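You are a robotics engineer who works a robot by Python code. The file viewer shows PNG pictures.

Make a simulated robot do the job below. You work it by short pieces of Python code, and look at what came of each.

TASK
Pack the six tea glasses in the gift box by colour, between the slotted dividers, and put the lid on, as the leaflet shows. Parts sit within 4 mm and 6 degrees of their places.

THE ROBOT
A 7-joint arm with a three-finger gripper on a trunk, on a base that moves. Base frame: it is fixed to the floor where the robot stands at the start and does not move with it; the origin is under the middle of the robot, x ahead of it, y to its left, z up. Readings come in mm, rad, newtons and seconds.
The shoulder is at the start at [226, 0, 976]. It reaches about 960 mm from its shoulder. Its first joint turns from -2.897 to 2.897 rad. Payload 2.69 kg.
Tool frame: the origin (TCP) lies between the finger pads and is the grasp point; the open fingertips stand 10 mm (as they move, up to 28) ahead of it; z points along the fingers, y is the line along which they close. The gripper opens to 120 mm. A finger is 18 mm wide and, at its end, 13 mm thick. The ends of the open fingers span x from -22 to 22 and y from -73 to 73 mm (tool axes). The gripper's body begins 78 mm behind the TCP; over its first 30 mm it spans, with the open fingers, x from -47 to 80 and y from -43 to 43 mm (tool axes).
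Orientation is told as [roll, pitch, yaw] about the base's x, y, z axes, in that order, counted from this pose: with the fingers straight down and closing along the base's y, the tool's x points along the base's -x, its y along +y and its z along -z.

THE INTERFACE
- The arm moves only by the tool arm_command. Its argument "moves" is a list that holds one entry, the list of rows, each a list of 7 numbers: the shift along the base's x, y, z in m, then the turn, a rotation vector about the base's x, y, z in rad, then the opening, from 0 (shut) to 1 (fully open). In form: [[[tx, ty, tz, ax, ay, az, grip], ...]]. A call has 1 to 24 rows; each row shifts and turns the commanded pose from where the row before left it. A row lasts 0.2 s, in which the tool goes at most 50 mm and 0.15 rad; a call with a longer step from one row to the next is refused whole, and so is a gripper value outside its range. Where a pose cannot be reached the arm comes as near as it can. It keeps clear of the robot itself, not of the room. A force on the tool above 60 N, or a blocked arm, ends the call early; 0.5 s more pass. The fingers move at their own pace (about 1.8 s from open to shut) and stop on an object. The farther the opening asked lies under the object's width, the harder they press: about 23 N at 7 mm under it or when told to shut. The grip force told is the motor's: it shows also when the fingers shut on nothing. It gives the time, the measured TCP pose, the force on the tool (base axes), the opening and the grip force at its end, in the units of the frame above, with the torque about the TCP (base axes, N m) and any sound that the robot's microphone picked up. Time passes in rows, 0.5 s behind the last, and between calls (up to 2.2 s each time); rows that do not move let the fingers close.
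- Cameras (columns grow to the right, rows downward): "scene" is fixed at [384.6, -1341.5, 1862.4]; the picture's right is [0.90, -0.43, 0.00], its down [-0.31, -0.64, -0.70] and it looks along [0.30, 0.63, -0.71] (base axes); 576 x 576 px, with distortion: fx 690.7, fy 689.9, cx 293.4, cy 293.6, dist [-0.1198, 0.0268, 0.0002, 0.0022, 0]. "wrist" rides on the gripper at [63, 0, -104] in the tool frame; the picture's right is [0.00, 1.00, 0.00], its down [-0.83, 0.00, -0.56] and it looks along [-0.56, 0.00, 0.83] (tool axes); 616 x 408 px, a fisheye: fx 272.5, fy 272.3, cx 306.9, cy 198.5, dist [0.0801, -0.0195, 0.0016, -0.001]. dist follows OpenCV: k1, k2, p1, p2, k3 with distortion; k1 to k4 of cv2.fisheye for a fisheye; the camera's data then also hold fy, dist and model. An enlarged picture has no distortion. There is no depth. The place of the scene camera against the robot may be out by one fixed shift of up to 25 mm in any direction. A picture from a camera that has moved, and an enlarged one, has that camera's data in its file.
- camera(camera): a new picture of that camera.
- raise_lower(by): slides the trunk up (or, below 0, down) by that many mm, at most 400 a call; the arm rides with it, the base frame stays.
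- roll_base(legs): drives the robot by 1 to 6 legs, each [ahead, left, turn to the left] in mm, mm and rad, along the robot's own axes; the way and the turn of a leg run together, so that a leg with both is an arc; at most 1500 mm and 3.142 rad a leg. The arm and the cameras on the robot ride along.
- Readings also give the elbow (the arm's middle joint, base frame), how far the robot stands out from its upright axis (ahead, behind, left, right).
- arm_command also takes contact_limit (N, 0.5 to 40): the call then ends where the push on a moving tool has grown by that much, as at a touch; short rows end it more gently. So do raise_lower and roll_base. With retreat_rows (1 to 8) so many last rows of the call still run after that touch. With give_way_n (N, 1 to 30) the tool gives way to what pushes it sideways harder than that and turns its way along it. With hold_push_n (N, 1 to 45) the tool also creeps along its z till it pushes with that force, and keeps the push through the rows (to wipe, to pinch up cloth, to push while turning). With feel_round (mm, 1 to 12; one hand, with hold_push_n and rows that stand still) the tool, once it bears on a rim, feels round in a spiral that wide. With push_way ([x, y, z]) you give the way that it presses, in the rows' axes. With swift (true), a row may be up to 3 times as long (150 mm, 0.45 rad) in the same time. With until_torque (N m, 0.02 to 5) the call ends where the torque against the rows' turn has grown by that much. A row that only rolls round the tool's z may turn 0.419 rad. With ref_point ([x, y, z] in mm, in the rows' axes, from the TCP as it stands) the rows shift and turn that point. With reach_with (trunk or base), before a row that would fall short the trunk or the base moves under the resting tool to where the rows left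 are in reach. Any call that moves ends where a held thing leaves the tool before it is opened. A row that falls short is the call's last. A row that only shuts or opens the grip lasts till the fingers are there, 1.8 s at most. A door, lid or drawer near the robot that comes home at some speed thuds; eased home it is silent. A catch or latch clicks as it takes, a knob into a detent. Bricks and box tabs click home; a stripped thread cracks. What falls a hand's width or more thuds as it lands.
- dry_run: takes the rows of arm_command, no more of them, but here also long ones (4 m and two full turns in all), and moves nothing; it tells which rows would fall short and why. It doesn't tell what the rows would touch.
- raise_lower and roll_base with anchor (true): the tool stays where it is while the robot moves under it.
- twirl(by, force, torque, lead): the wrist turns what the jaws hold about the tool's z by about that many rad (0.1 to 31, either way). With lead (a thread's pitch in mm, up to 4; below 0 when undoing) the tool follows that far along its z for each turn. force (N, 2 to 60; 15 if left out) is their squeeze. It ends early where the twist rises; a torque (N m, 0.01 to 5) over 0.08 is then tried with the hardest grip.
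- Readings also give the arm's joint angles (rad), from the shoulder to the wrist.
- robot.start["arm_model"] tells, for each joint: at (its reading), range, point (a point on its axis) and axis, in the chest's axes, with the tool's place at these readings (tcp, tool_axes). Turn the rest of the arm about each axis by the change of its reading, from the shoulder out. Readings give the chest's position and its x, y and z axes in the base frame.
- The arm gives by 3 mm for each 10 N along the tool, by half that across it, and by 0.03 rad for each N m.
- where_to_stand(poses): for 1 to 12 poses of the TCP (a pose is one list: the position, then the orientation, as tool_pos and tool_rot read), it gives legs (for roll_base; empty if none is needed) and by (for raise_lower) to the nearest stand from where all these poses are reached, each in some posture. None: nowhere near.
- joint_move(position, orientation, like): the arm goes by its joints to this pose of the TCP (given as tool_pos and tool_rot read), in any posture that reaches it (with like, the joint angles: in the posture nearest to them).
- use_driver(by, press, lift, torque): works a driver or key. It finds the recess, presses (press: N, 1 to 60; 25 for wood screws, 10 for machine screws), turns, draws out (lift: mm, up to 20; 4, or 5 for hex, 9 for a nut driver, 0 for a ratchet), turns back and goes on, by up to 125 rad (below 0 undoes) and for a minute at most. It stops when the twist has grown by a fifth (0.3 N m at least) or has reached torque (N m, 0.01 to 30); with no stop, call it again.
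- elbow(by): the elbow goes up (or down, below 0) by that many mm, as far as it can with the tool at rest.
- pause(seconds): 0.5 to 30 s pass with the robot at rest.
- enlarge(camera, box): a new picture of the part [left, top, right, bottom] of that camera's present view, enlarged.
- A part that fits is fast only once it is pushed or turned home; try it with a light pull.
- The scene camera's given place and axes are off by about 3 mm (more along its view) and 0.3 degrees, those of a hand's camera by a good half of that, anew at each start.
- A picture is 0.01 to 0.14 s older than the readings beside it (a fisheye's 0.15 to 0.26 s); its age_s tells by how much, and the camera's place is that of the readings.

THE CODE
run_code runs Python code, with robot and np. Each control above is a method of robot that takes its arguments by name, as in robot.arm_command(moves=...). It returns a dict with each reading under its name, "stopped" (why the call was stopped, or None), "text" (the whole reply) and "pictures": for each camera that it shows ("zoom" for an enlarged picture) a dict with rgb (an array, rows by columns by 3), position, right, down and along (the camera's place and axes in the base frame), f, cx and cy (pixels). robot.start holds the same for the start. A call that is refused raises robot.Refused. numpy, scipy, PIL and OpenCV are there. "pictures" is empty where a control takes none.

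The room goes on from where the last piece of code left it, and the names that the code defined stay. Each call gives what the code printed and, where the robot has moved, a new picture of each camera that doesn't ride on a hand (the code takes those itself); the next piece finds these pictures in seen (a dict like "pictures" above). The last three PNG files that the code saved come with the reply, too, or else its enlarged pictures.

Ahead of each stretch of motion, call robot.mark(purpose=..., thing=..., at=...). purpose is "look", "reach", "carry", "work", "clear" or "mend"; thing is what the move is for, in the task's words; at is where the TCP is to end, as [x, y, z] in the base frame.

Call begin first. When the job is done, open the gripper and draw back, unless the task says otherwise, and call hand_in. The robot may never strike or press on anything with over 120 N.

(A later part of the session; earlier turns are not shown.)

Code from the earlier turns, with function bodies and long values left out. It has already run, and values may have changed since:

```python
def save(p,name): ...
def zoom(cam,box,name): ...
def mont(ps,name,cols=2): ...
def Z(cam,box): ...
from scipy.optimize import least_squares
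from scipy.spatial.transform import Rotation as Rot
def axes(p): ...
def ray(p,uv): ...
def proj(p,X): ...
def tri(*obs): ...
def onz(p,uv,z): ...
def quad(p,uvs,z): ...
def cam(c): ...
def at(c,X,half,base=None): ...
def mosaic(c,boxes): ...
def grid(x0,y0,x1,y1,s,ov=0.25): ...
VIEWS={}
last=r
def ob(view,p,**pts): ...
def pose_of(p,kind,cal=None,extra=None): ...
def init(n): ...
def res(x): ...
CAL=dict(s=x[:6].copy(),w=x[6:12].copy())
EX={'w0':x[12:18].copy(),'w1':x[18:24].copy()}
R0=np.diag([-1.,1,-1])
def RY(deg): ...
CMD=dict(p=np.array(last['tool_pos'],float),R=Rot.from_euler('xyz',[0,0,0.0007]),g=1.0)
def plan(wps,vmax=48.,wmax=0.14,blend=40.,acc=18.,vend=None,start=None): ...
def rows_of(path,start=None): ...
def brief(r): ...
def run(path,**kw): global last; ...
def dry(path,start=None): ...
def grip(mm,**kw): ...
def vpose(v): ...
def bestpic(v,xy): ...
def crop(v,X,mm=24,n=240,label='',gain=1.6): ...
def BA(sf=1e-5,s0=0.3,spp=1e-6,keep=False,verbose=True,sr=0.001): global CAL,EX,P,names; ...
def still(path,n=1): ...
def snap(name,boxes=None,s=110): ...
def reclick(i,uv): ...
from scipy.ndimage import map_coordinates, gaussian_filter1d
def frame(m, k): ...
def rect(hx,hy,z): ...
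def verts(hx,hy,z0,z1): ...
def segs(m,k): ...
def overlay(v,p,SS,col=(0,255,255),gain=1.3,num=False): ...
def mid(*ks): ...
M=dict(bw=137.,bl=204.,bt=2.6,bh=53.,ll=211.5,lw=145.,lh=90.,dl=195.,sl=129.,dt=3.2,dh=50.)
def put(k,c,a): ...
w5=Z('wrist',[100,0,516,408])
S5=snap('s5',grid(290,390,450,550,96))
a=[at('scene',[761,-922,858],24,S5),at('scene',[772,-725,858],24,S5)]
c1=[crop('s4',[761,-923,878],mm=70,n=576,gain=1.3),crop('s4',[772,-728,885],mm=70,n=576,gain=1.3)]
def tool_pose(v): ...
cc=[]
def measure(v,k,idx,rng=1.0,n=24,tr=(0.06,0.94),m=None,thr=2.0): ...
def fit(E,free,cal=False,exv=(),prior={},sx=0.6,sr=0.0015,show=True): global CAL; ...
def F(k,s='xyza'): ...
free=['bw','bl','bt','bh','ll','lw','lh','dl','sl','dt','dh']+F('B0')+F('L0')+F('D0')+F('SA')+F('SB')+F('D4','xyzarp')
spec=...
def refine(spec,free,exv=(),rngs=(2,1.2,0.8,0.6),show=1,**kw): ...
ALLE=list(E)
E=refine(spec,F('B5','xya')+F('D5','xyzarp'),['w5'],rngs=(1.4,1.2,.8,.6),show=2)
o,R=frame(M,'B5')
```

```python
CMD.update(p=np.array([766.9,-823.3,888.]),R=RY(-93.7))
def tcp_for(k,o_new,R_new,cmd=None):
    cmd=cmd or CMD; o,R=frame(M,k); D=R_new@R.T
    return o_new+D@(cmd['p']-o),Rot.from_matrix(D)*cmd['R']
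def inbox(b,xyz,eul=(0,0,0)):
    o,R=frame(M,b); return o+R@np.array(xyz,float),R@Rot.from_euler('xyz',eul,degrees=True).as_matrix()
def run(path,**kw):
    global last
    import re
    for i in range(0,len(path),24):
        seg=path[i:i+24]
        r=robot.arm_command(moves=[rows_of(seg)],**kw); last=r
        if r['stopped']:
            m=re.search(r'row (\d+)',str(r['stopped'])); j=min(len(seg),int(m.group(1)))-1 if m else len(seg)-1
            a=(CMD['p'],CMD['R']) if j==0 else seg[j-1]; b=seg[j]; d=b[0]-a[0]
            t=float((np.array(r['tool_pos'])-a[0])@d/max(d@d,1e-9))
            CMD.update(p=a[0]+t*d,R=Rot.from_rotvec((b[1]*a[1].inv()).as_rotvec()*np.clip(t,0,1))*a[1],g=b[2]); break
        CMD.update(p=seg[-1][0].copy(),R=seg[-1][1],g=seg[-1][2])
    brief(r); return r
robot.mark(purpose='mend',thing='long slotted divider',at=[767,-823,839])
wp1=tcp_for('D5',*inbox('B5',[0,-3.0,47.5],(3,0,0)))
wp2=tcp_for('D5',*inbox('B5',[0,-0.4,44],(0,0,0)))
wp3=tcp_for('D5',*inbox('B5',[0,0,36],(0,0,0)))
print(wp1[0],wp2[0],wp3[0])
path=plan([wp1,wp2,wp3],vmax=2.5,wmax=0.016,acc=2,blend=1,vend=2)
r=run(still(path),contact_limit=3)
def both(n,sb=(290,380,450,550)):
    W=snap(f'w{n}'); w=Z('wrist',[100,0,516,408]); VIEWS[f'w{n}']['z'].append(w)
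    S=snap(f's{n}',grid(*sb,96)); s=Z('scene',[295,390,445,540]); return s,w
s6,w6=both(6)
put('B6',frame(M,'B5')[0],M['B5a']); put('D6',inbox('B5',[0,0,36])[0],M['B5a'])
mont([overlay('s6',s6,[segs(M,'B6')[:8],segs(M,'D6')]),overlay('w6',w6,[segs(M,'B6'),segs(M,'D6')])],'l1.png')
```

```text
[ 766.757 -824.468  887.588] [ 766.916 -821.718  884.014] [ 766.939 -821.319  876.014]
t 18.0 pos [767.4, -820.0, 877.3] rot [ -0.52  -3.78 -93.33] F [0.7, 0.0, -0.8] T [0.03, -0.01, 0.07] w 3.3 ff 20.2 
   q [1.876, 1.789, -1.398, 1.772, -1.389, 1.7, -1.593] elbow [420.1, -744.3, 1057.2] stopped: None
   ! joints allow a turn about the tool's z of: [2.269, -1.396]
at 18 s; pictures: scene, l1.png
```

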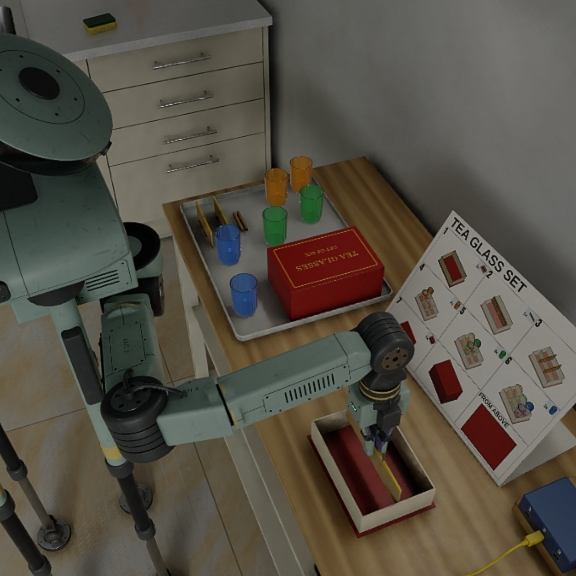

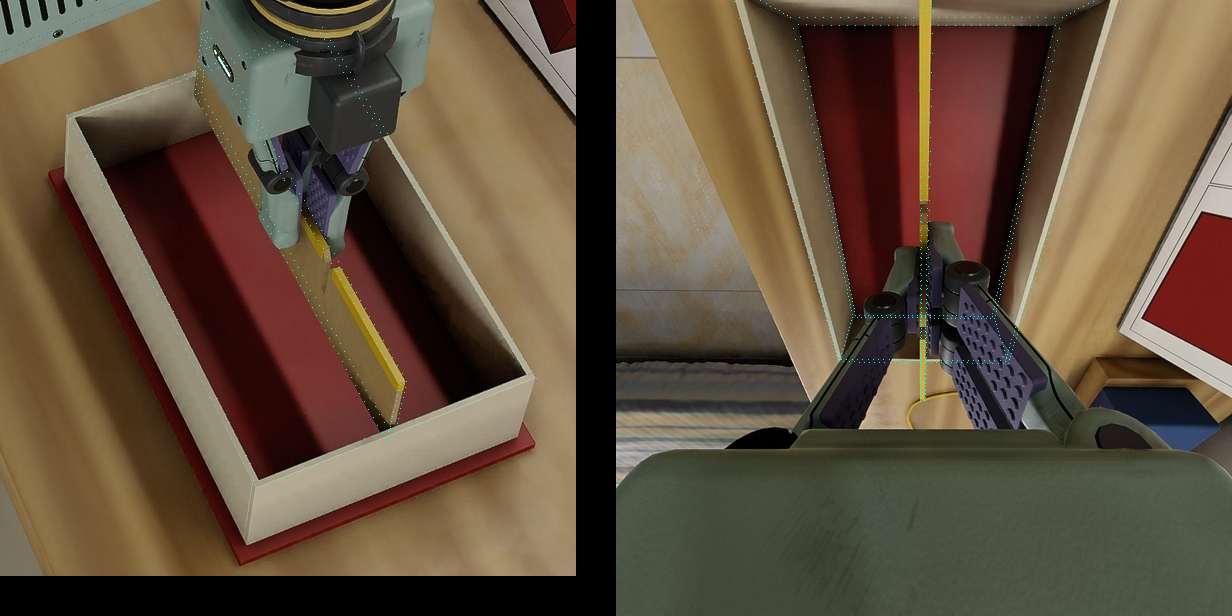

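```python
robot.mark(purpose='carry',thing='long slotted divider',at=[767,-821,837])
p=CMD['p']+[0,-0.5,0]
path=[(p+[0,0,-d],CMD['R'],0.) for d in (5,10,15,20,25,30,34,37,39,40.3,41.3)]
r=run(still(path,2),contact_limit=4)
s7,w7=both(7)
put('B7',frame(M,'B5')[0],M['B5a']); put('D7',inbox('B5',[0,0,-3.3])[0],M['B5a'])
def boxspec(n,k): return [(f's{n}',k,[(0,.03,.4),(1,.6,.97),2,(4,.03,.4),(5,.6,.97),6,7,8,10,14,15]),(f'w{n}',k,[(1,.1,.6),(2,.43,.57),(3,.3,.9),(5,.1,.6),(7,.3,.9),16,(17,.05,.6),(19,.35,.95)])]
spec=boxspec(7,'B7')+[('s7','D7',[(1,.7,.95),(11,.2,.8)]),('w7','D7',[(1,.15,.3),(1,.72,.98),(2,.3,.7),(3,.02,.28),(3,.7,.85)])]
E=refine(spec,F('B7','xya')+F('D7','xyzarp'),['w7'],rngs=(1.4,1.2,.8,.6),show=2)
mont([overlay('s7',s7,[segs(M,'B7')[:8],segs(M,'D7')]),overlay('w7',w7,[segs(M,'B7'),segs(M,'D7')])],'l1.png')
```

```text
t 20.9 pos [766.8, -822.0, 839.5] rot [ -0.46  -3.55 -93.22] F [0.8, 0.0, 0.6] T [0.01, 0.01, 0.0] w 3.3 ff 20.6 
   q [1.881, 1.74, -1.456, 1.799, -1.442, 1.651, -1.583] elbow [414.9, -750.2, 1041.1] stopped: stopped in row 12: the force on the tool changed by as much as was asked; the commanded pose now lies on the row's line, as far along as the tool got
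   ! joints allow a turn about the tool's z of: [3.491, -1.396]
   ! stopped in row 12: the force on the tool changed by as much as was asked; the commanded pose now lies on the row's line, as far along as the tool got
cost 15.5 304
B7x=766.40±0.04  B7y=-822.66±0.04  B7a=-3.34±0.03  D7x=766.14±0.07  D7y=-822.46±0.84  D7z=833.49±0.58  D7a=-3.37±0.06  D7r=-0.06±0.46  D7p=0.16±0.26
s7B7.0:0.09(12) s7B7.1:0.00(12) s7B7.2:0.30(12) s7B7.4:-0.36(11) s7B7.5:0.01(12) s7B7.6:-0.02(12) s7B7.7:-0.02(12) s7B7.8:-0.07(12) s7B7.10:0.11(12) s7B7.14:-0.07(12) s7B7.15:0.04(12) w7B7.1:-0.00(12) w7B7.2:-0.02(12) w7B7.3:-0.03(12) w7B7.5:0.02(12) w7B7.7:0.12(12) w7B7.16:-0.10(8) w7B7.17:0.04(12) w7B7.19:0.01(12) s7D7.1:0.00(12) s7D7.11:0.01(9) w7D7.1:-0.01(24) w7D7.2:-0.00(12) w7D7.3:-0.01(24)
w7 [-0.522  0.593 -0.285 -0.786  0.567 -0.926]
at 21 s; pictures: scene, l1.png
```

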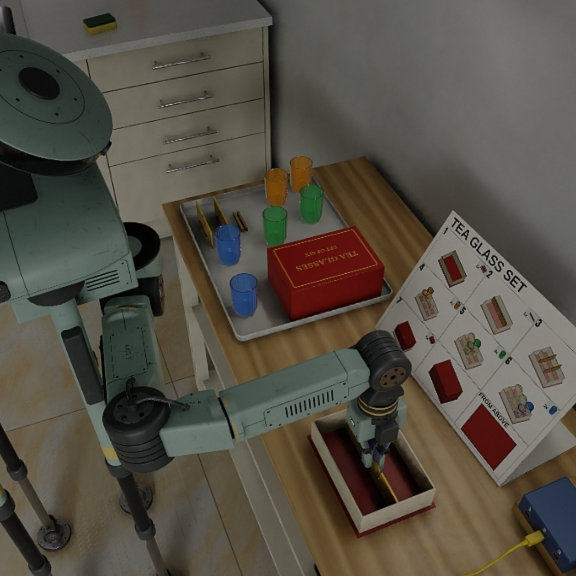

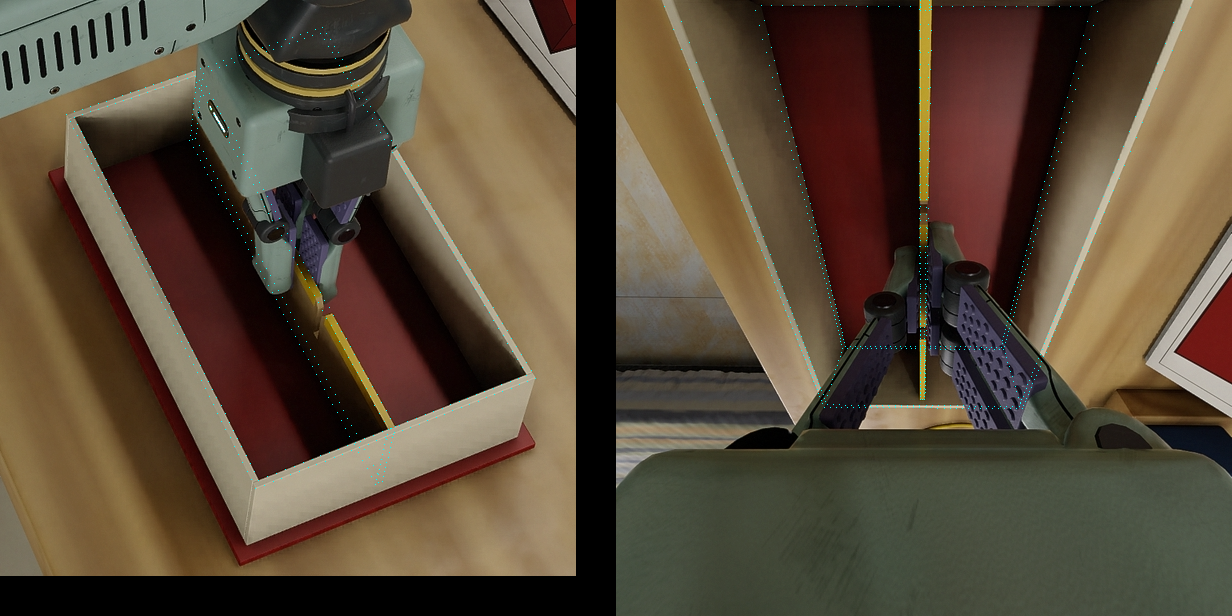

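```python
robot.mark(purpose='clear',thing='long slotted divider',at=[767,-822,890])
p=CMD['p'].copy(); Rr=CMD['R']
path=[(p,Rr,26/120.)]+plan([(p+[0,0,50],)],start=dict(p=p,R=Rr,g=26/120.),vmax=25,acc=12,vend=20)
r=run(path)
s8,w8=both(8)
put('B8',frame(M,'B7')[0],M['B7a']); put('D8',frame(M,'D7')[0],M['D7a'])
o,R=frame(M,'D8')
cc=[crop('w8',o+R@[0,y,-5],mm=30,n=300) for y in (33.6,-33.6)]
o,R=frame(M,'D0'); cc+=[crop('w0',o+R@[-1.65,y,-25],mm=30,n=300,gain=2.5) for y in (33.6,-33.6)]
o,R=frame(M,'SA'); cc+=[crop('w0',o+R@[-1.65,0,-25],mm=30,n=300,gain=2)]
mont(cc,'l2.png',3)
mont([overlay('s8',s8,[segs(M,'B8')[:8],segs(M,'D8')]),overlay('w8',w8,[segs(M,'B8'),segs(M,'D8')])],'l1.png')
```

```text
t 22.6 pos [768.0, -821.6, 888.7] rot [ -0.34  -3.55 -93.22] F [0.2, 0.2, 0.6] T [0.0, 0.0, 0.0] w 26.1 ff 0.0 
   q [1.873, 1.801, -1.382, 1.752, -1.368, 1.714, -1.602] elbow [413.4, -742.6, 1064.1] stopped: None
   ! joints allow a turn about the tool's z of: [1.92, -1.396]
at 23 s; pictures: scene, l2.png, l1.png
```

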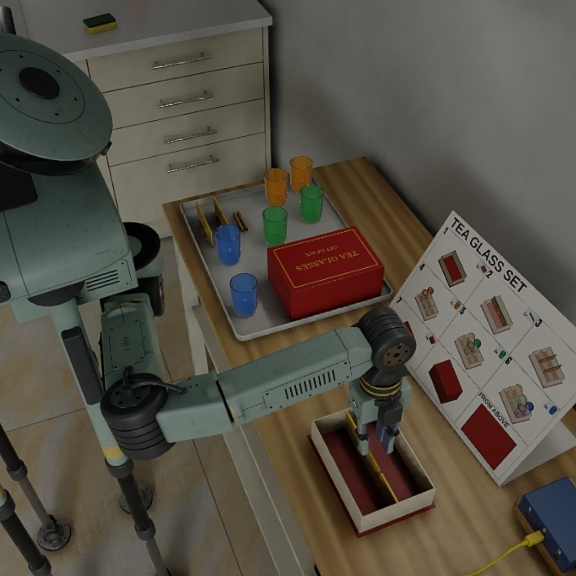

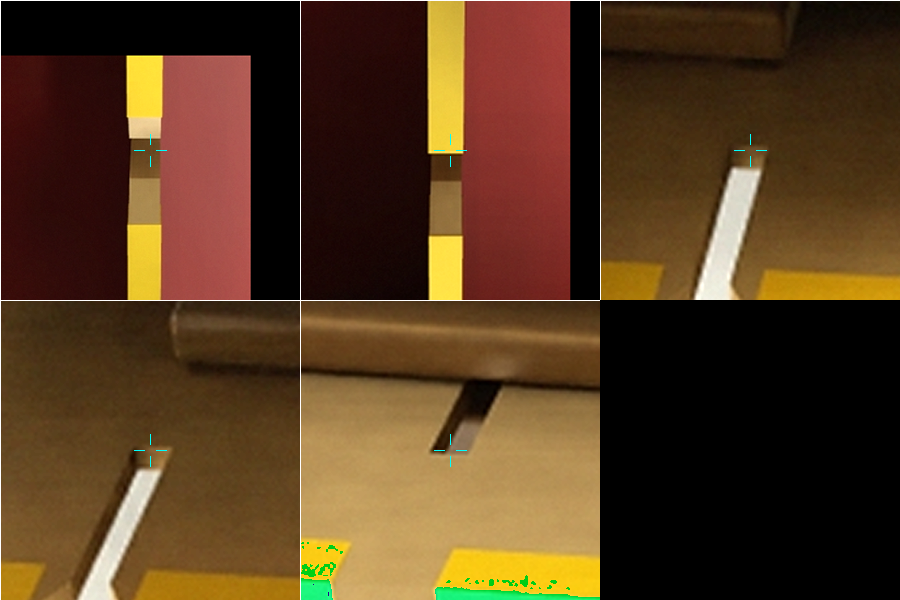

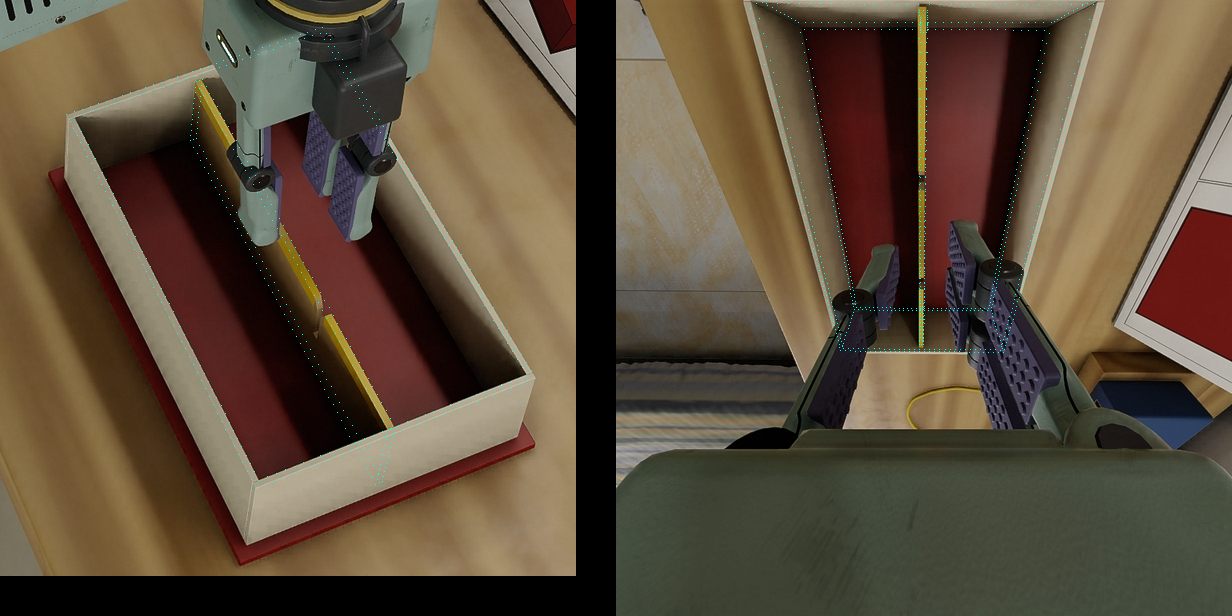

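```python
spec=boxspec(8,'B8')+[('w8','B8',[(2,.3,.7),(6,.3,.7),4]),('s8','D8',[(0,.3,.7),(1,.02,.15),(1,.7,.95),4,(11,.2,.8)]),('w8','D8',[(0,.3,.7),(1,.02,.3),(1,.72,.98),(2,.3,.7),(3,.02,.28),(3,.7,.98)])]
E=refine(spec,F('B8','xya')+F('D8','xyza'),['w8'],rngs=(1.4,1.2,.8,.6),show=1); ALLE+=E
o,R=frame(M,'SB'); g=o+R@[0.3,-32,0]; g[2]=838; print(g)
robot.mark(purpose='reach',thing='first short slotted divider',at=[float(a) for a in g.round()])
path=plan([([768,-821,950],),([g[0],g[1],950],RY(-94.12),24),(g,None,22)],blend=[45,45],vmax=49.5,acc=22,vend=8)
print(len(path))
r=run(still(path))
W=snap('w9'); w9=Z('wrist',[100,0,516,408]); VIEWS['w9']['z'].append(w9)
mont([overlay('w9',w9,[segs(M,'SA'),segs(M,'SB')])],'l1.png',1)
```

```text
cost 33.1 333
B8x=766.43±0.04  B8y=-822.69±0.04  B8a=-3.36±0.03  D8x=764.99±0.06  D8y=-823.05±0.07  D8z=835.74±0.09  D8a=-3.38±0.04
w8 [-0.783 -0.187  1.402  1.103 -0.29  -1.637]
[ 774.417 -121.766  838.   ]
20
t 27.0 pos [773.5, -121.7, 842.8] rot [  0.     0.29 -94.37] F [-0.6, 0.0, 0.4] T [-0.01, 0.01, -0.01] w 22.9 ff 0.1 
   q [0.333, 1.859, -1.438, 2.131, -1.262, 1.524, 0.314] elbow [828.7, -481.4, 1082.4] stopped: None
   ! joints allow a turn about the tool's z of: [2.793, -3.316]
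at 27 s; pictures: scene, l1.png
```

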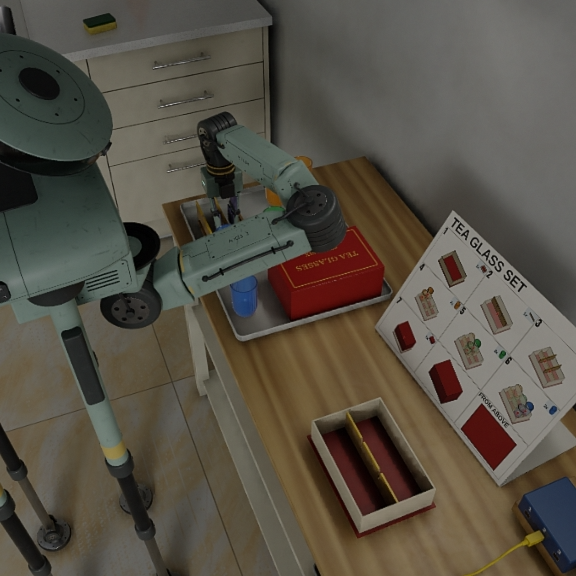

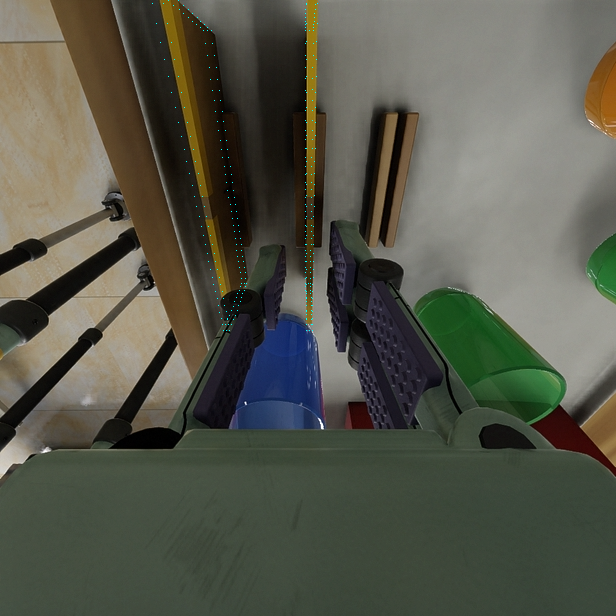

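```python
print(W['position'],last['chest position'],last['trunk travel left (down, up)'])
S=snap('s9',grid(290,380,450,550,96)); s9=Z('scene',[295,390,445,540])
put('B9',frame(M,'B7')[0],M['B7a']); put('D9',frame(M,'D7')[0],M['D7a']); M['D9z']=M['B9z']-M['bh']+M['dh']
spec=[('s9','B9',[0,1,2,4,5,6,7,8,10,14,15]),('s9','D9',[(0,.3,.7),(1,.02,.28),(1,.38,.6),(1,.7,.95),(4,.03,.1),(11,.2,.8)])]
E=refine(spec,F('B9','xya')+F('D9','xya'),rngs=(1.,.8,.6),show=2)
p=CMD['p']+[1.2,0,-2.5]
r=run([(p,CMD['R'],18/120.),(p,CMD['R'],0.),(p,CMD['R'],0.)])
W=snap('w10'); w10=Z('wrist',[100,0,516,408]); VIEWS['w10']['z'].append(w10); print(W['position'])
mont([overlay('s9',s9,[segs(M,'B9')[:8],segs(M,'D9')]),overlay('w10',w10,[segs(M,'SA'),segs(M,'SB')])],'l1.png')
```

```text
[777.9 -59.2 946.2] [390.2, -400.7, 975.6] [-553.0, 60.0]
cost 12.5 204
B9x=766.39±0.04  B9y=-822.68±0.04  B9a=-3.33±0.04  D9x=765.77±0.05  D9y=-822.00±0.10  D9a=-3.42±0.05
s9B9.0:-0.02(12) s9B9.1:0.02(12) s9B9.2:0.16(12) s9B9.4:0.09(12) s9B9.5:0.02(12) s9B9.6:0.00(12) s9B9.7:0.00(12) s9B9.8:-0.07(12) s9B9.10:0.12(12) s9B9.14:-0.05(12) s9B9.15:0.04(12) s9D9.0:-0.07(12) s9D9.1:0.09(36) s9D9.4:-0.14(12) s9D9.11:0.17(12)
t 28.1 pos [776.2, -122.5, 839.1] rot [  0.     0.29 -94.37] F [-0.5, 0.2, 0.1] T [0.0, -0.03, 0.02] w 3.2 ff 20.4 
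   q [0.333, 1.855, -1.445, 2.129, -1.267, 1.52, 0.311] elbow [823.9, -484.9, 1080.9] stopped: None
   ! mean force: [-0.27, 0.18, 0.04]
   ! joints allow a turn about the tool's z of: [2.793, -3.316]
[779.2 -59.6 943.2]
at 28 s; pictures: scene, l1.png
```

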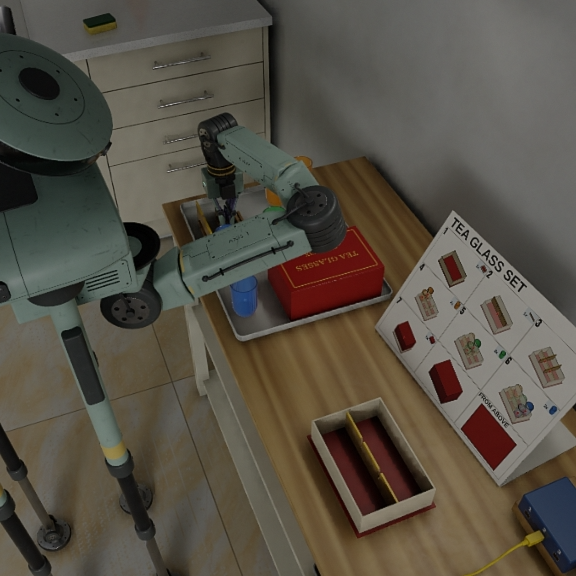

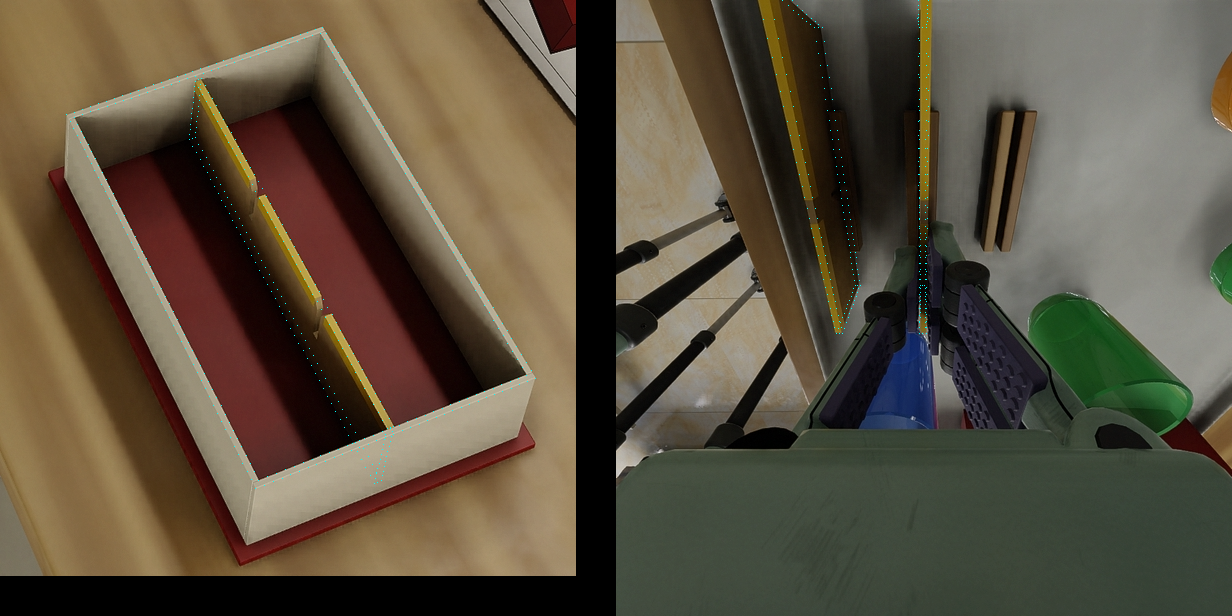

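```python
CMD['p'][2]+=2.5
tp,tR=tcp_for('SB',*inbox('B9',[-0.3,34.0,57],(0,0,-90))); print(tp,tR.as_euler('xyz',degrees=True))
robot.mark(purpose='carry',thing='first short slotted divider',at=[float(tp[0]),float(tp[1]),839.])
p=CMD['p']
path=plan([([p[0],p[1],968],),([tp[0],tp[1],968],tR),(tp,)],blend=[45,40],vmax=49.5,acc=22,vend=8); print(len(path))
r=run(still(path,max(0,min(2,24-len(path)))))
s11,w11=both(11)
put('B11',frame(M,'B9')[0],M['B9a']); put('S11',inbox('B9',[-0.3,34.0,57])[0],M['B9a']-90)
mont([overlay('s11',s11,[segs(M,'B11')[:8],segs(M,'S11')],num=True),overlay('w11',w11,[segs(M,'B11'),segs(M,'D9'),segs(M,'S11')],num=True)],'l1.png')
```

```text
[ 736.126 -788.357  898.604] [  0.     0.   176.67]
20
t 32.6 pos [733.8, -787.7, 899.0] rot [  0.11   0.46 176.81] F [0.3, -0.8, 0.8] T [-0.02, 0.0, 0.0] w 3.2 ff 20.3 
   q [1.983, 1.806, -1.326, 1.874, -1.271, 1.717, 0.0] elbow [379.7, -733.3, 1071.0] stopped: None
   ! mean force: [0.08, -0.01, -0.43]
   ! joints allow a turn about the tool's z of: [1.047, -2.967]
at 33 s; pictures: scene, l1.png
```

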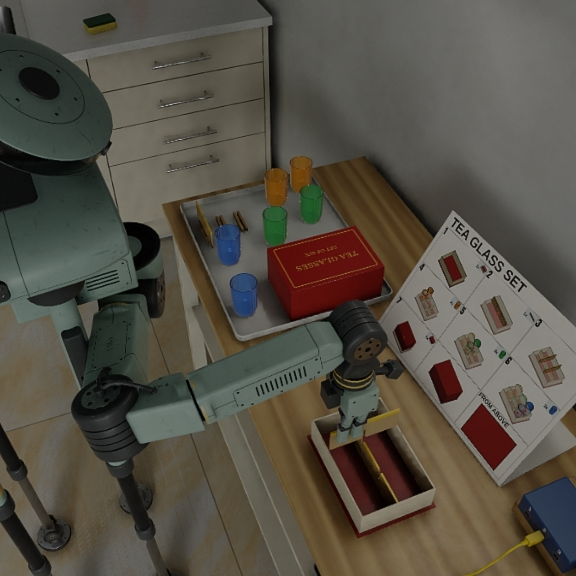

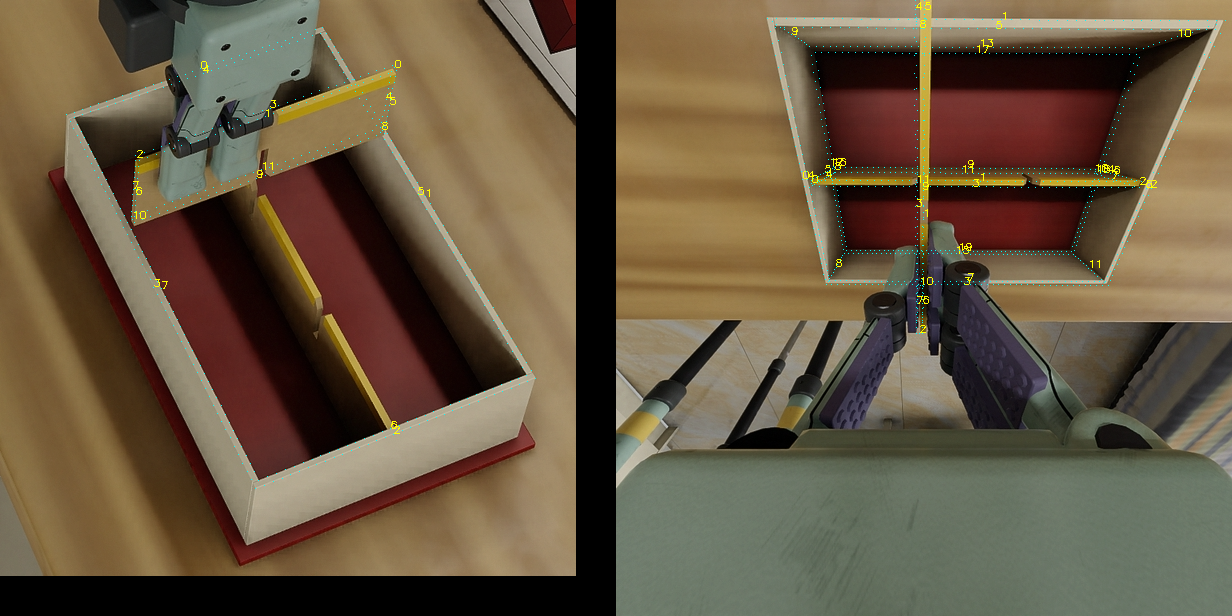

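```python
M['S11x']-=2.0
def shortspec(n,k,b,d): return [(f's{n}',k,[(0,.3,.7),(3,.62,.97),(3,.02,.08),(5,.15,.9),(7,.15,.9),(9,.03,.42),(9,.6,.95)]),(f'w{n}',k,[(1,.05,.42),(2,.3,.7),(3,.58,.95),(1,.96,.99),(3,.01,.04)]),
  (f'w{n}',b,[0,1,2,(3,.05,.45),4,5,6,(7,.05,.45),16,18,(3,.88,.97),(7,.88,.97)]),(f'w{n}',d,[(0,.3,.7),(2,.3,.7),(1,.02,.28),(1,.4,.6),(1,.72,.97),(3,.02,.28),(3,.4,.6),(3,.72,.97)])]
spec=shortspec(11,'S11','B9','D9')+[('s9','D9',[(0,.3,.7),(1,.02,.28),(1,.38,.6),(1,.7,.95),(4,.03,.1),(11,.2,.8)])]
E=refine(spec,F('S11','xyzarp')+F('D9','xya'),['w11'],rngs=(1.5,1.3,1.,.8,.6),show=2); ALLE+=E
def rel(k,b):
    o,R=frame(M,b); a,Q=frame(M,k); print(k,'in',b,'top',(R.T@(a-o)).round(2),'bottom',(R.T@(a-Q[:,2]*M['dh']-o)).round(2),'rot',Rot.from_matrix(R.T@Q).as_euler('xyz',degrees=True).round(2))
rel('S11','B9');rel('D9','B9')
z=at('scene',frame(M,'S11')[0]-[0,0,25],42)
mont([overlay('s11',z,[segs(M,'B9')[:8],segs(M,'S11')]),overlay('w11',w11,[segs(M,'B9'),segs(M,'D9'),segs(M,'S11')])],'l1.png')
```

```text
cost 27.5 451
S11x=766.71±0.09  S11y=-790.78±0.07  S11z=894.43±0.10  S11a=-93.18±0.04  S11r=0.32±0.12  S11p=0.52±0.10  D9x=765.74±0.03  D9y=-822.51±0.05  D9a=-3.35±0.03
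s11S11.0:0.04(12) s11S11.3:-0.00(24) s11S11.5:0.09(12) s11S11.7:-0.12(12) s11S11.9:0.00(24) w11S11.1:-0.03(24) w11S11.2:-0.00(12) w11S11.3:-0.04(24) w11B9.0:-0.03(12) w11B9.1:0.05(12) w11B9.2:-0.06(12) w11B9.3:-0.04(23) w11B9.4:-0.03(12) w11B9.5:0.02(12) w11B9.6:0.07(12) w11B9.7:0.05(23) w11B9.16:-0.01(11) w11B9.18:-0.01(11) w11D9.0:0.04(12) w11D9.2:-0.02(12) w11D9.1:-0.01(36) w11D9.3:0.00(36) s9D9.0:-0.52(12) s9D9.1:0.08(36) s9D9.4:0.01(12) s9D9.11:0.18(11)
w11 [-0.031  0.684 -0.38   1.273 -2.177 -0.889]
S11 in B9 top [-1.54 31.86 57.31] bottom [-1.26 32.31  7.09] rot [  0.32   0.52 -89.85]
D9 in B9 top [-0.67  0.13 -3.33] bottom [ -0.67   0.13 -53.55] rot [ 0.    0.   -0.01]
at 33 s; pictures: l1.png
```

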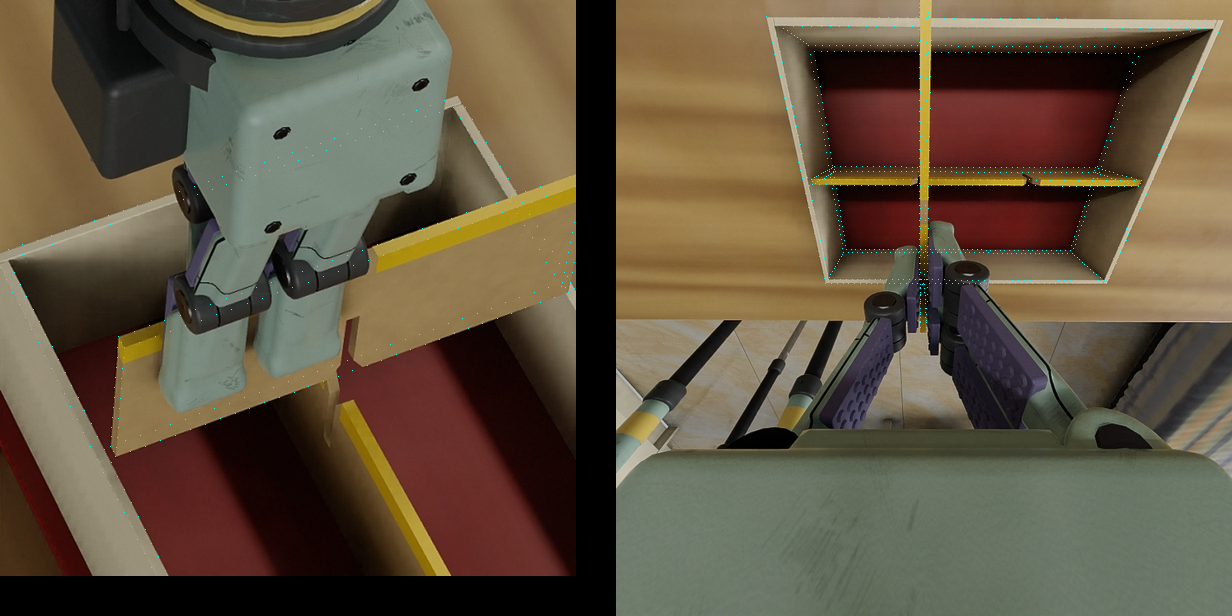

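```python
wp=tcp_for('S11',*inbox('B9',[-0.2,33.7,52.5],(0,0,-90)))
r=run(still(plan([wp],vmax=3,acc=3,vend=3),1))
s12,w12=both(12)
put('S12',inbox('B9',[-0.2,33.7,52.5])[0],M['B9a']-90)
E=refine(shortspec(12,'S12','B9','D9'),F('S12','xyzarp'),['w12'],rngs=(1.5,1.3,1.,.8,.6),show=1); rel('S12','B9')
```

```text
t 33.3 pos [737.3, -788.2, 895.8] rot [  0.57   0.17 176.36] F [-0.3, -0.2, 0.3] T [0.02, 0.02, -0.02] w 3.2 ff 20.7 
   q [1.977, 1.808, -1.335, 1.881, -1.279, 1.712, 0.017] elbow [381.4, -734.0, 1069.9] stopped: None
   ! joints allow a turn about the tool's z of: [1.047, -2.967]
cost 49.9 378
S12x=768.73±0.10  S12y=-789.78±0.07  S12z=890.82±0.10  S12a=-93.24±0.04  S12r=-0.67±0.13  S12p=-0.08±0.11
w12 [ 1.507  1.592 -0.319 -1.442 -0.413 10.24 ]
S12 in B9 top [ 0.42 32.98 53.71] bottom [-0.17 32.91  3.49] rot [ -0.67  -0.08 -89.9 ]
at 33 s; pictures: scene, 488_zoom.png, 489_zoom.png, 490_zoom.png
```

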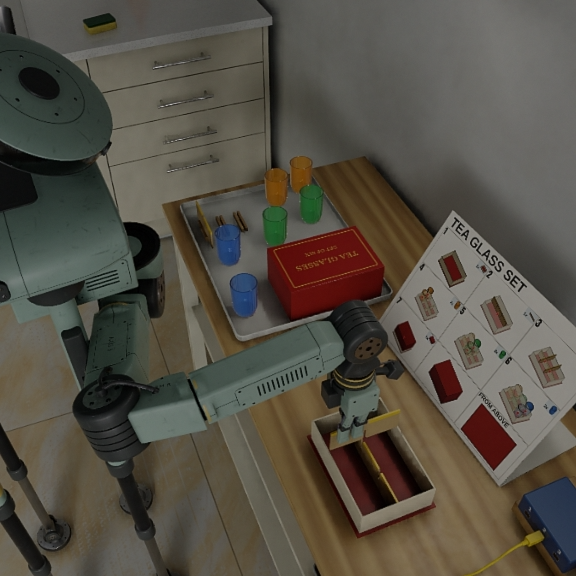

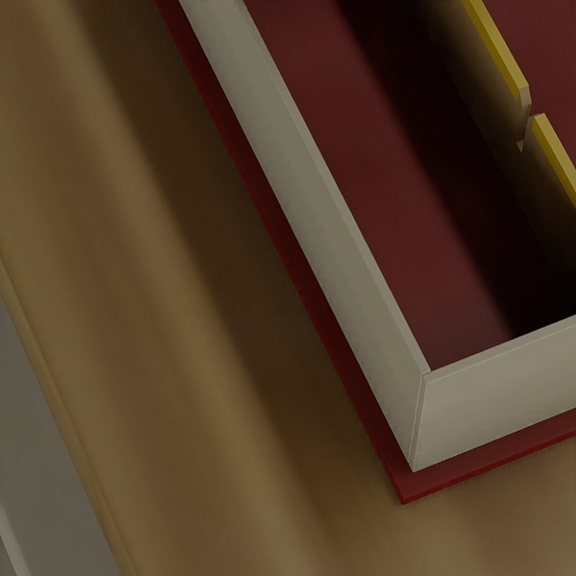

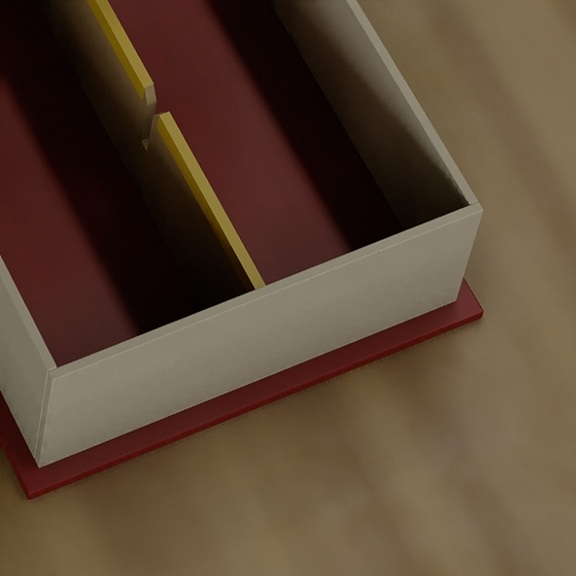

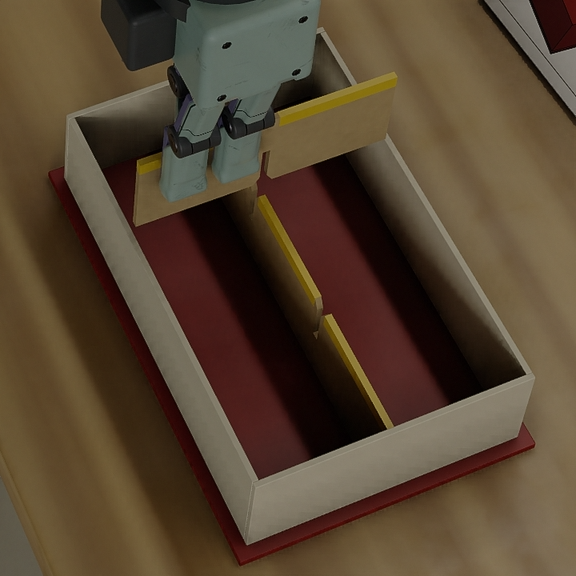

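```python
p=CMD['p'].copy(); Rn=Rot.from_euler('y',-0.4,degrees=True)*CMD['R']
ds=[1.5,3,4.5,6,8,10,13,17,21,25,29,32,35,38,42,46,50,53,55,56.5,57.5,58.2]
path=[(p+[-0.6*min(1,d/3),0.7*min(1,d/3),-d],Rn,0.) for d in ds]
r=run(still(path,2),contact_limit=3.5)
s13,w13=both(13)
put('B13',frame(M,'B9')[0],M['B9a']);put('D13',frame(M,'D9')[0],M['D9a']);put('S13',inbox('B9',[-0.2,33.7,-3.3])[0],M['B9a']-90)
mont([overlay('s13',s13,[segs(M,'B13')[:8],segs(M,'S13'),segs(M,'D13')]),overlay('w13',w13,[segs(M,'B13'),segs(M,'D13'),segs(M,'S13')])],'l1.png')
```

```text
t 38.1 pos [736.6, -785.1, 838.3] rot [  0.29   0.86 176.41] F [-0.4, -0.3, 0.4] T [-0.02, 0.0, -0.03] w 3.2 ff 20.5 
   q [1.993, 1.735, -1.422, 1.944, -1.368, 1.632, 0.035] elbow [377.3, -739.3, 1037.8] stopped: stopped in row 22: the force on the tool changed by as much as was asked; the commanded pose now lies on the row's line, as far along as the tool got
   ! joints allow a turn about the tool's z of: [2.269, -2.967]
   ! stopped in row 22: the force on the tool changed by as much as was asked; the commanded pose now lies on the row's line, as far along as the tool got
at 38 s; pictures: scene, l1.png
```

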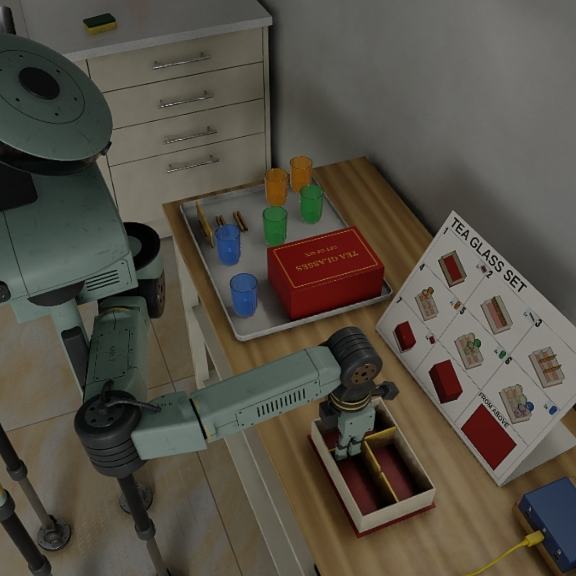

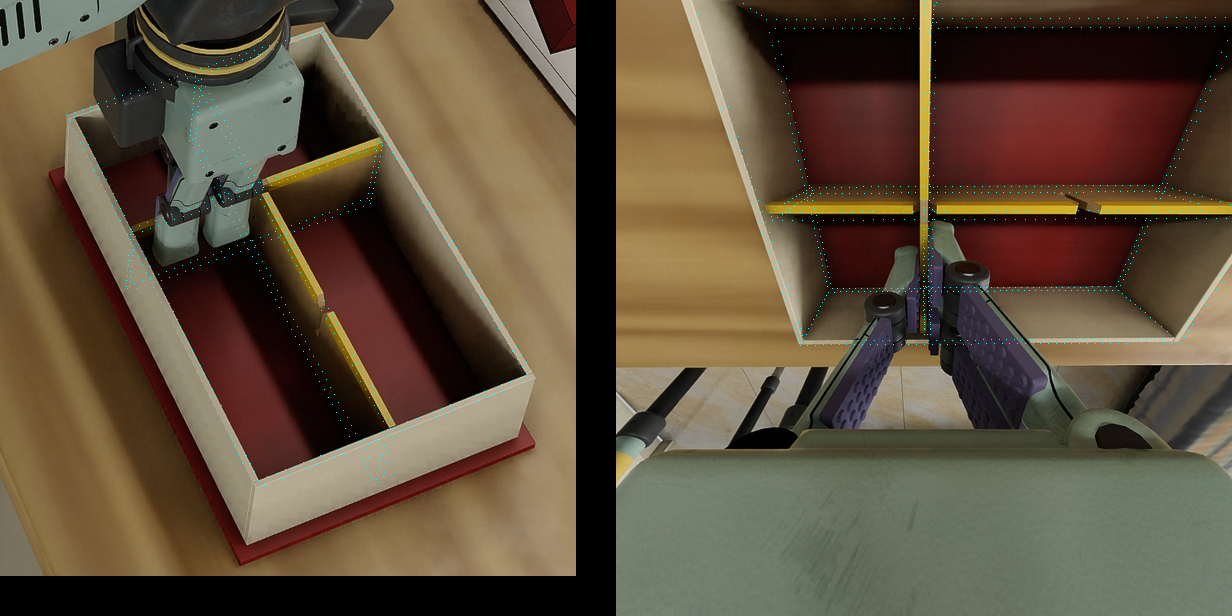

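```python
CMD['R']=CMD['R']*Rot.from_euler('y',0.35,degrees=True); print(CMD['p'],CMD['R'].as_euler('xyz',degrees=True))
p=CMD['p'].copy()
robot.mark(purpose='clear',thing='first short slotted divider',at=[float(p[0]),float(p[1]),float(p[2])])
grip(24)
o,R=frame(M,'SA'); g=o+R@[1.0,-31.5,0]; g[2]=838.5; print(g)
robot.mark(purpose='reach',thing='second short slotted divider',at=[float(a) for a in g.round()])
path=plan([([p[0],p[1],950],),([g[0],g[1],950],RY(-94.1),24),(g,None,22)],blend=[45,45],vmax=49.5,acc=20,vend=8)
print(len(path))
r=run(still(path,2))
W=snap('w14'); w14=Z('wrist',[100,0,516,408]); VIEWS['w14']['z'].append(w14)
S=snap('s14',grid(290,380,450,550,96)); s14=Z('scene',[295,390,445,540])
spec=[('s14','B13',[0,1,2,4,5,6,7,8,10,14,15]),('s14','D13',[(0,.3,.7),(1,.02,.28),(1,.38,.6),(1,.7,.95),(4,.03,.1),(11,.2,.6)]),('s14','S13',[(0,.3,.7),(3,.1,.42),(3,.6,.95),(9,.1,.4)])]
E=refine(spec,F('B13','xya')+F('D13','xya')+F('S13','xya'),rngs=(1.2,.8,.6),show=1);rel('D13','B13');rel('S13','B13')
mont([overlay('s14',s14,[segs(M,'B13')[:8],segs(M,'S13'),segs(M,'D13')]),overlay('w14',w14,[segs(M,'SA')])],'l1.png')
def ycen(p,row):
    im=np.asarray(p['rgb']).astype(float)[row-3:row+4,285:335].mean(0); y=np.clip(im[:,1]-im[:,2]-40,0,None); return 285+(y*np.arange(50)).sum()/y.sum()
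print([ycen(w,60) for w in (w9,w10,w14)])
```

```text
[ 737.008 -785.779  838.3  ] [  0.493   0.43  176.52 ]
t 38.9 pos [736.6, -785.1, 838.3] rot [  0.29   0.86 176.41] F [0.6, -0.7, 0.0] T [-0.01, -0.05, -0.02] w 24.2 ff 0.0 
   q [1.993, 1.735, -1.422, 1.944, -1.368, 1.632, 0.035] elbow [377.3, -739.3, 1037.8] stopped: None
   ! mean force: [-0.06, -0.11, 0.0]
   ! joints allow a turn about the tool's z of: [2.269, -2.967]
[ 730.22  -118.104  838.5  ]
21
t 43.6 pos [728.3, -119.3, 839.4] rot [  0.29   0.23 -94.08] F [0.2, 0.1, -0.3] T [0.0, -0.01, 0.03] w 20.7 ff 0.1 
   q [0.291, 1.857, -1.414, 2.224, -1.255, 1.517, 0.449] elbow [828.0, -465.6, 1080.7] stopped: None
   ! mean force: [-0.09, -0.26, -0.39]
   ! joints allow a turn about the tool's z of: [2.618, -3.491]
cost 9.9 249
B13x=766.46±0.04  B13y=-822.68±0.04  B13a=-3.35±0.04  D13x=766.52±0.05  D13y=-821.77±0.10  D13a=-3.69±0.04  S13x=768.15±0.10  S13y=-788.05±0.06  S13a=-93.52±0.10
D13 in B13 top [ 0.01  0.91 -3.33] bottom [  0.01   0.91 -53.55] rot [ 0.    0.   -0.34]
S13 in B13 top [-0.33 34.67 -3.3 ] bottom [ -0.33  34.67 -53.52] rot [  0.     0.   -90.17]
[np.float64(311.2381735911148), np.float64(308.9694477085782), np.float64(311.5823084200568)]
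at 44 s; pictures: scene, l1.png
```

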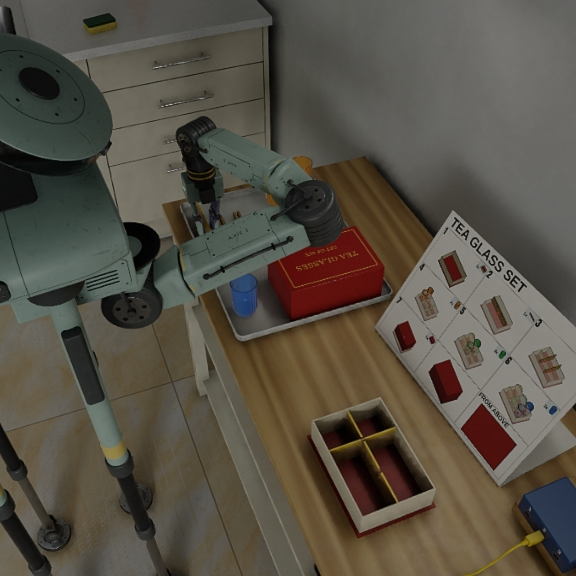

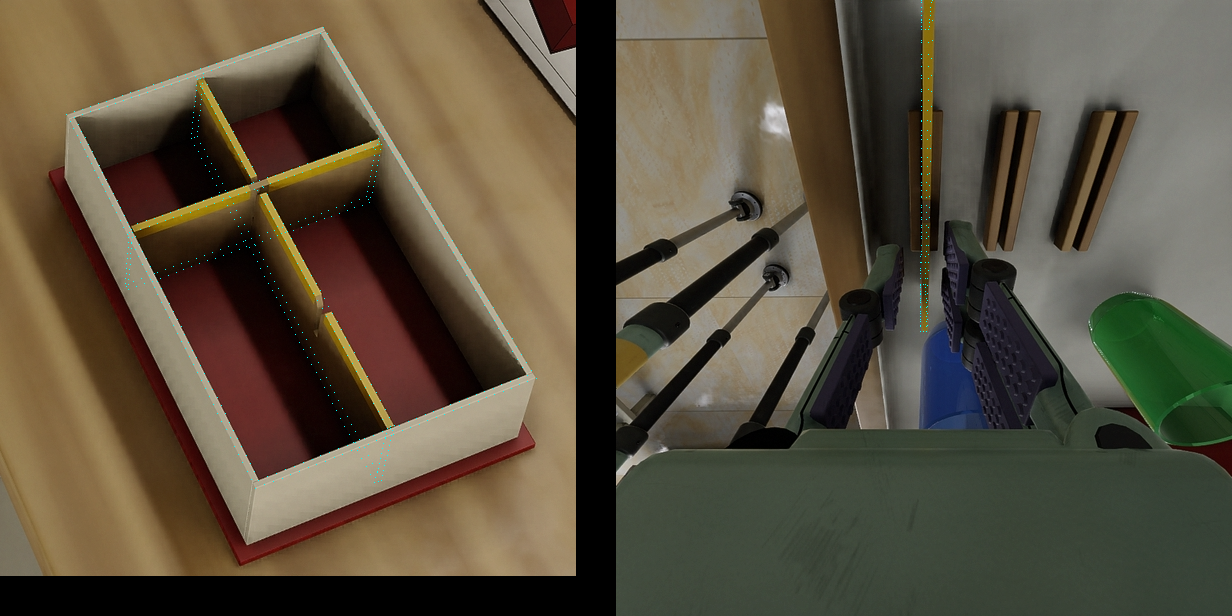

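```python
p=CMD['p']+[0.8,0,0]
r=run([(p,CMD['R'],17/120.),(p,CMD['R'],0.)])
assert 2<r['grip_width']<5
tp,tR=tcp_for('SA',*inbox('B13',[0.9,-31.7,55.5],(0,0,-90))); print(tp,tR.as_euler('xyz',degrees=True))
robot.mark(purpose='carry',thing='second short slotted divider',at=[float(tp[0]),float(tp[1]),839.])
path=plan([([p[0],p[1],968],),([tp[0],tp[1],968],tR),(tp,)],blend=[40,40],vmax=49.5,acc=22,vend=8); print(len(path))
r=run(still(path,max(0,min(3,24-len(path)))))
s15,w15=both(15)
put('S15',inbox('B13',[-0.2,-33.2,56])[0],M['B13a']-90)
mont([overlay('s15',s15,[segs(M,'B13')[:8],segs(M,'S15')],num=True),overlay('w15',w15,[segs(M,'B13'),segs(M,'D13'),segs(M,'S15')],num=True)],'l1.png')
```

```text
t 44.6 pos [730.1, -118.8, 839.7] rot [  0.29   0.34 -94.08] F [-0.7, -0.1, 0.5] T [0.04, 0.01, -0.02] w 3.3 ff 20.2 
   q [0.291, 1.855, -1.414, 2.22, -1.255, 1.517, 0.445] elbow [828.0, -465.6, 1080.7] stopped: None
   ! joints allow a turn about the tool's z of: [2.618, -3.491]
[ 734.013 -854.332  897.628] [  0.      0.    176.739]
21
t 49.5 pos [732.4, -855.7, 899.9] rot [  0.06   0.29 176.59] F [-0.5, 0.4, -1.1] T [0.02, -0.06, -0.01] w 3.3 ff 20.5 
   q [1.941, 1.803, -1.377, 1.662, -1.318, 1.731, -0.176] elbow [397.7, -739.0, 1066.5] stopped: None
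   ! mean force: [-0.46, 0.22, -0.39]
   ! joints allow a turn about the tool's z of: [1.571, -2.793]
at 50 s; pictures: scene, l1.png
```

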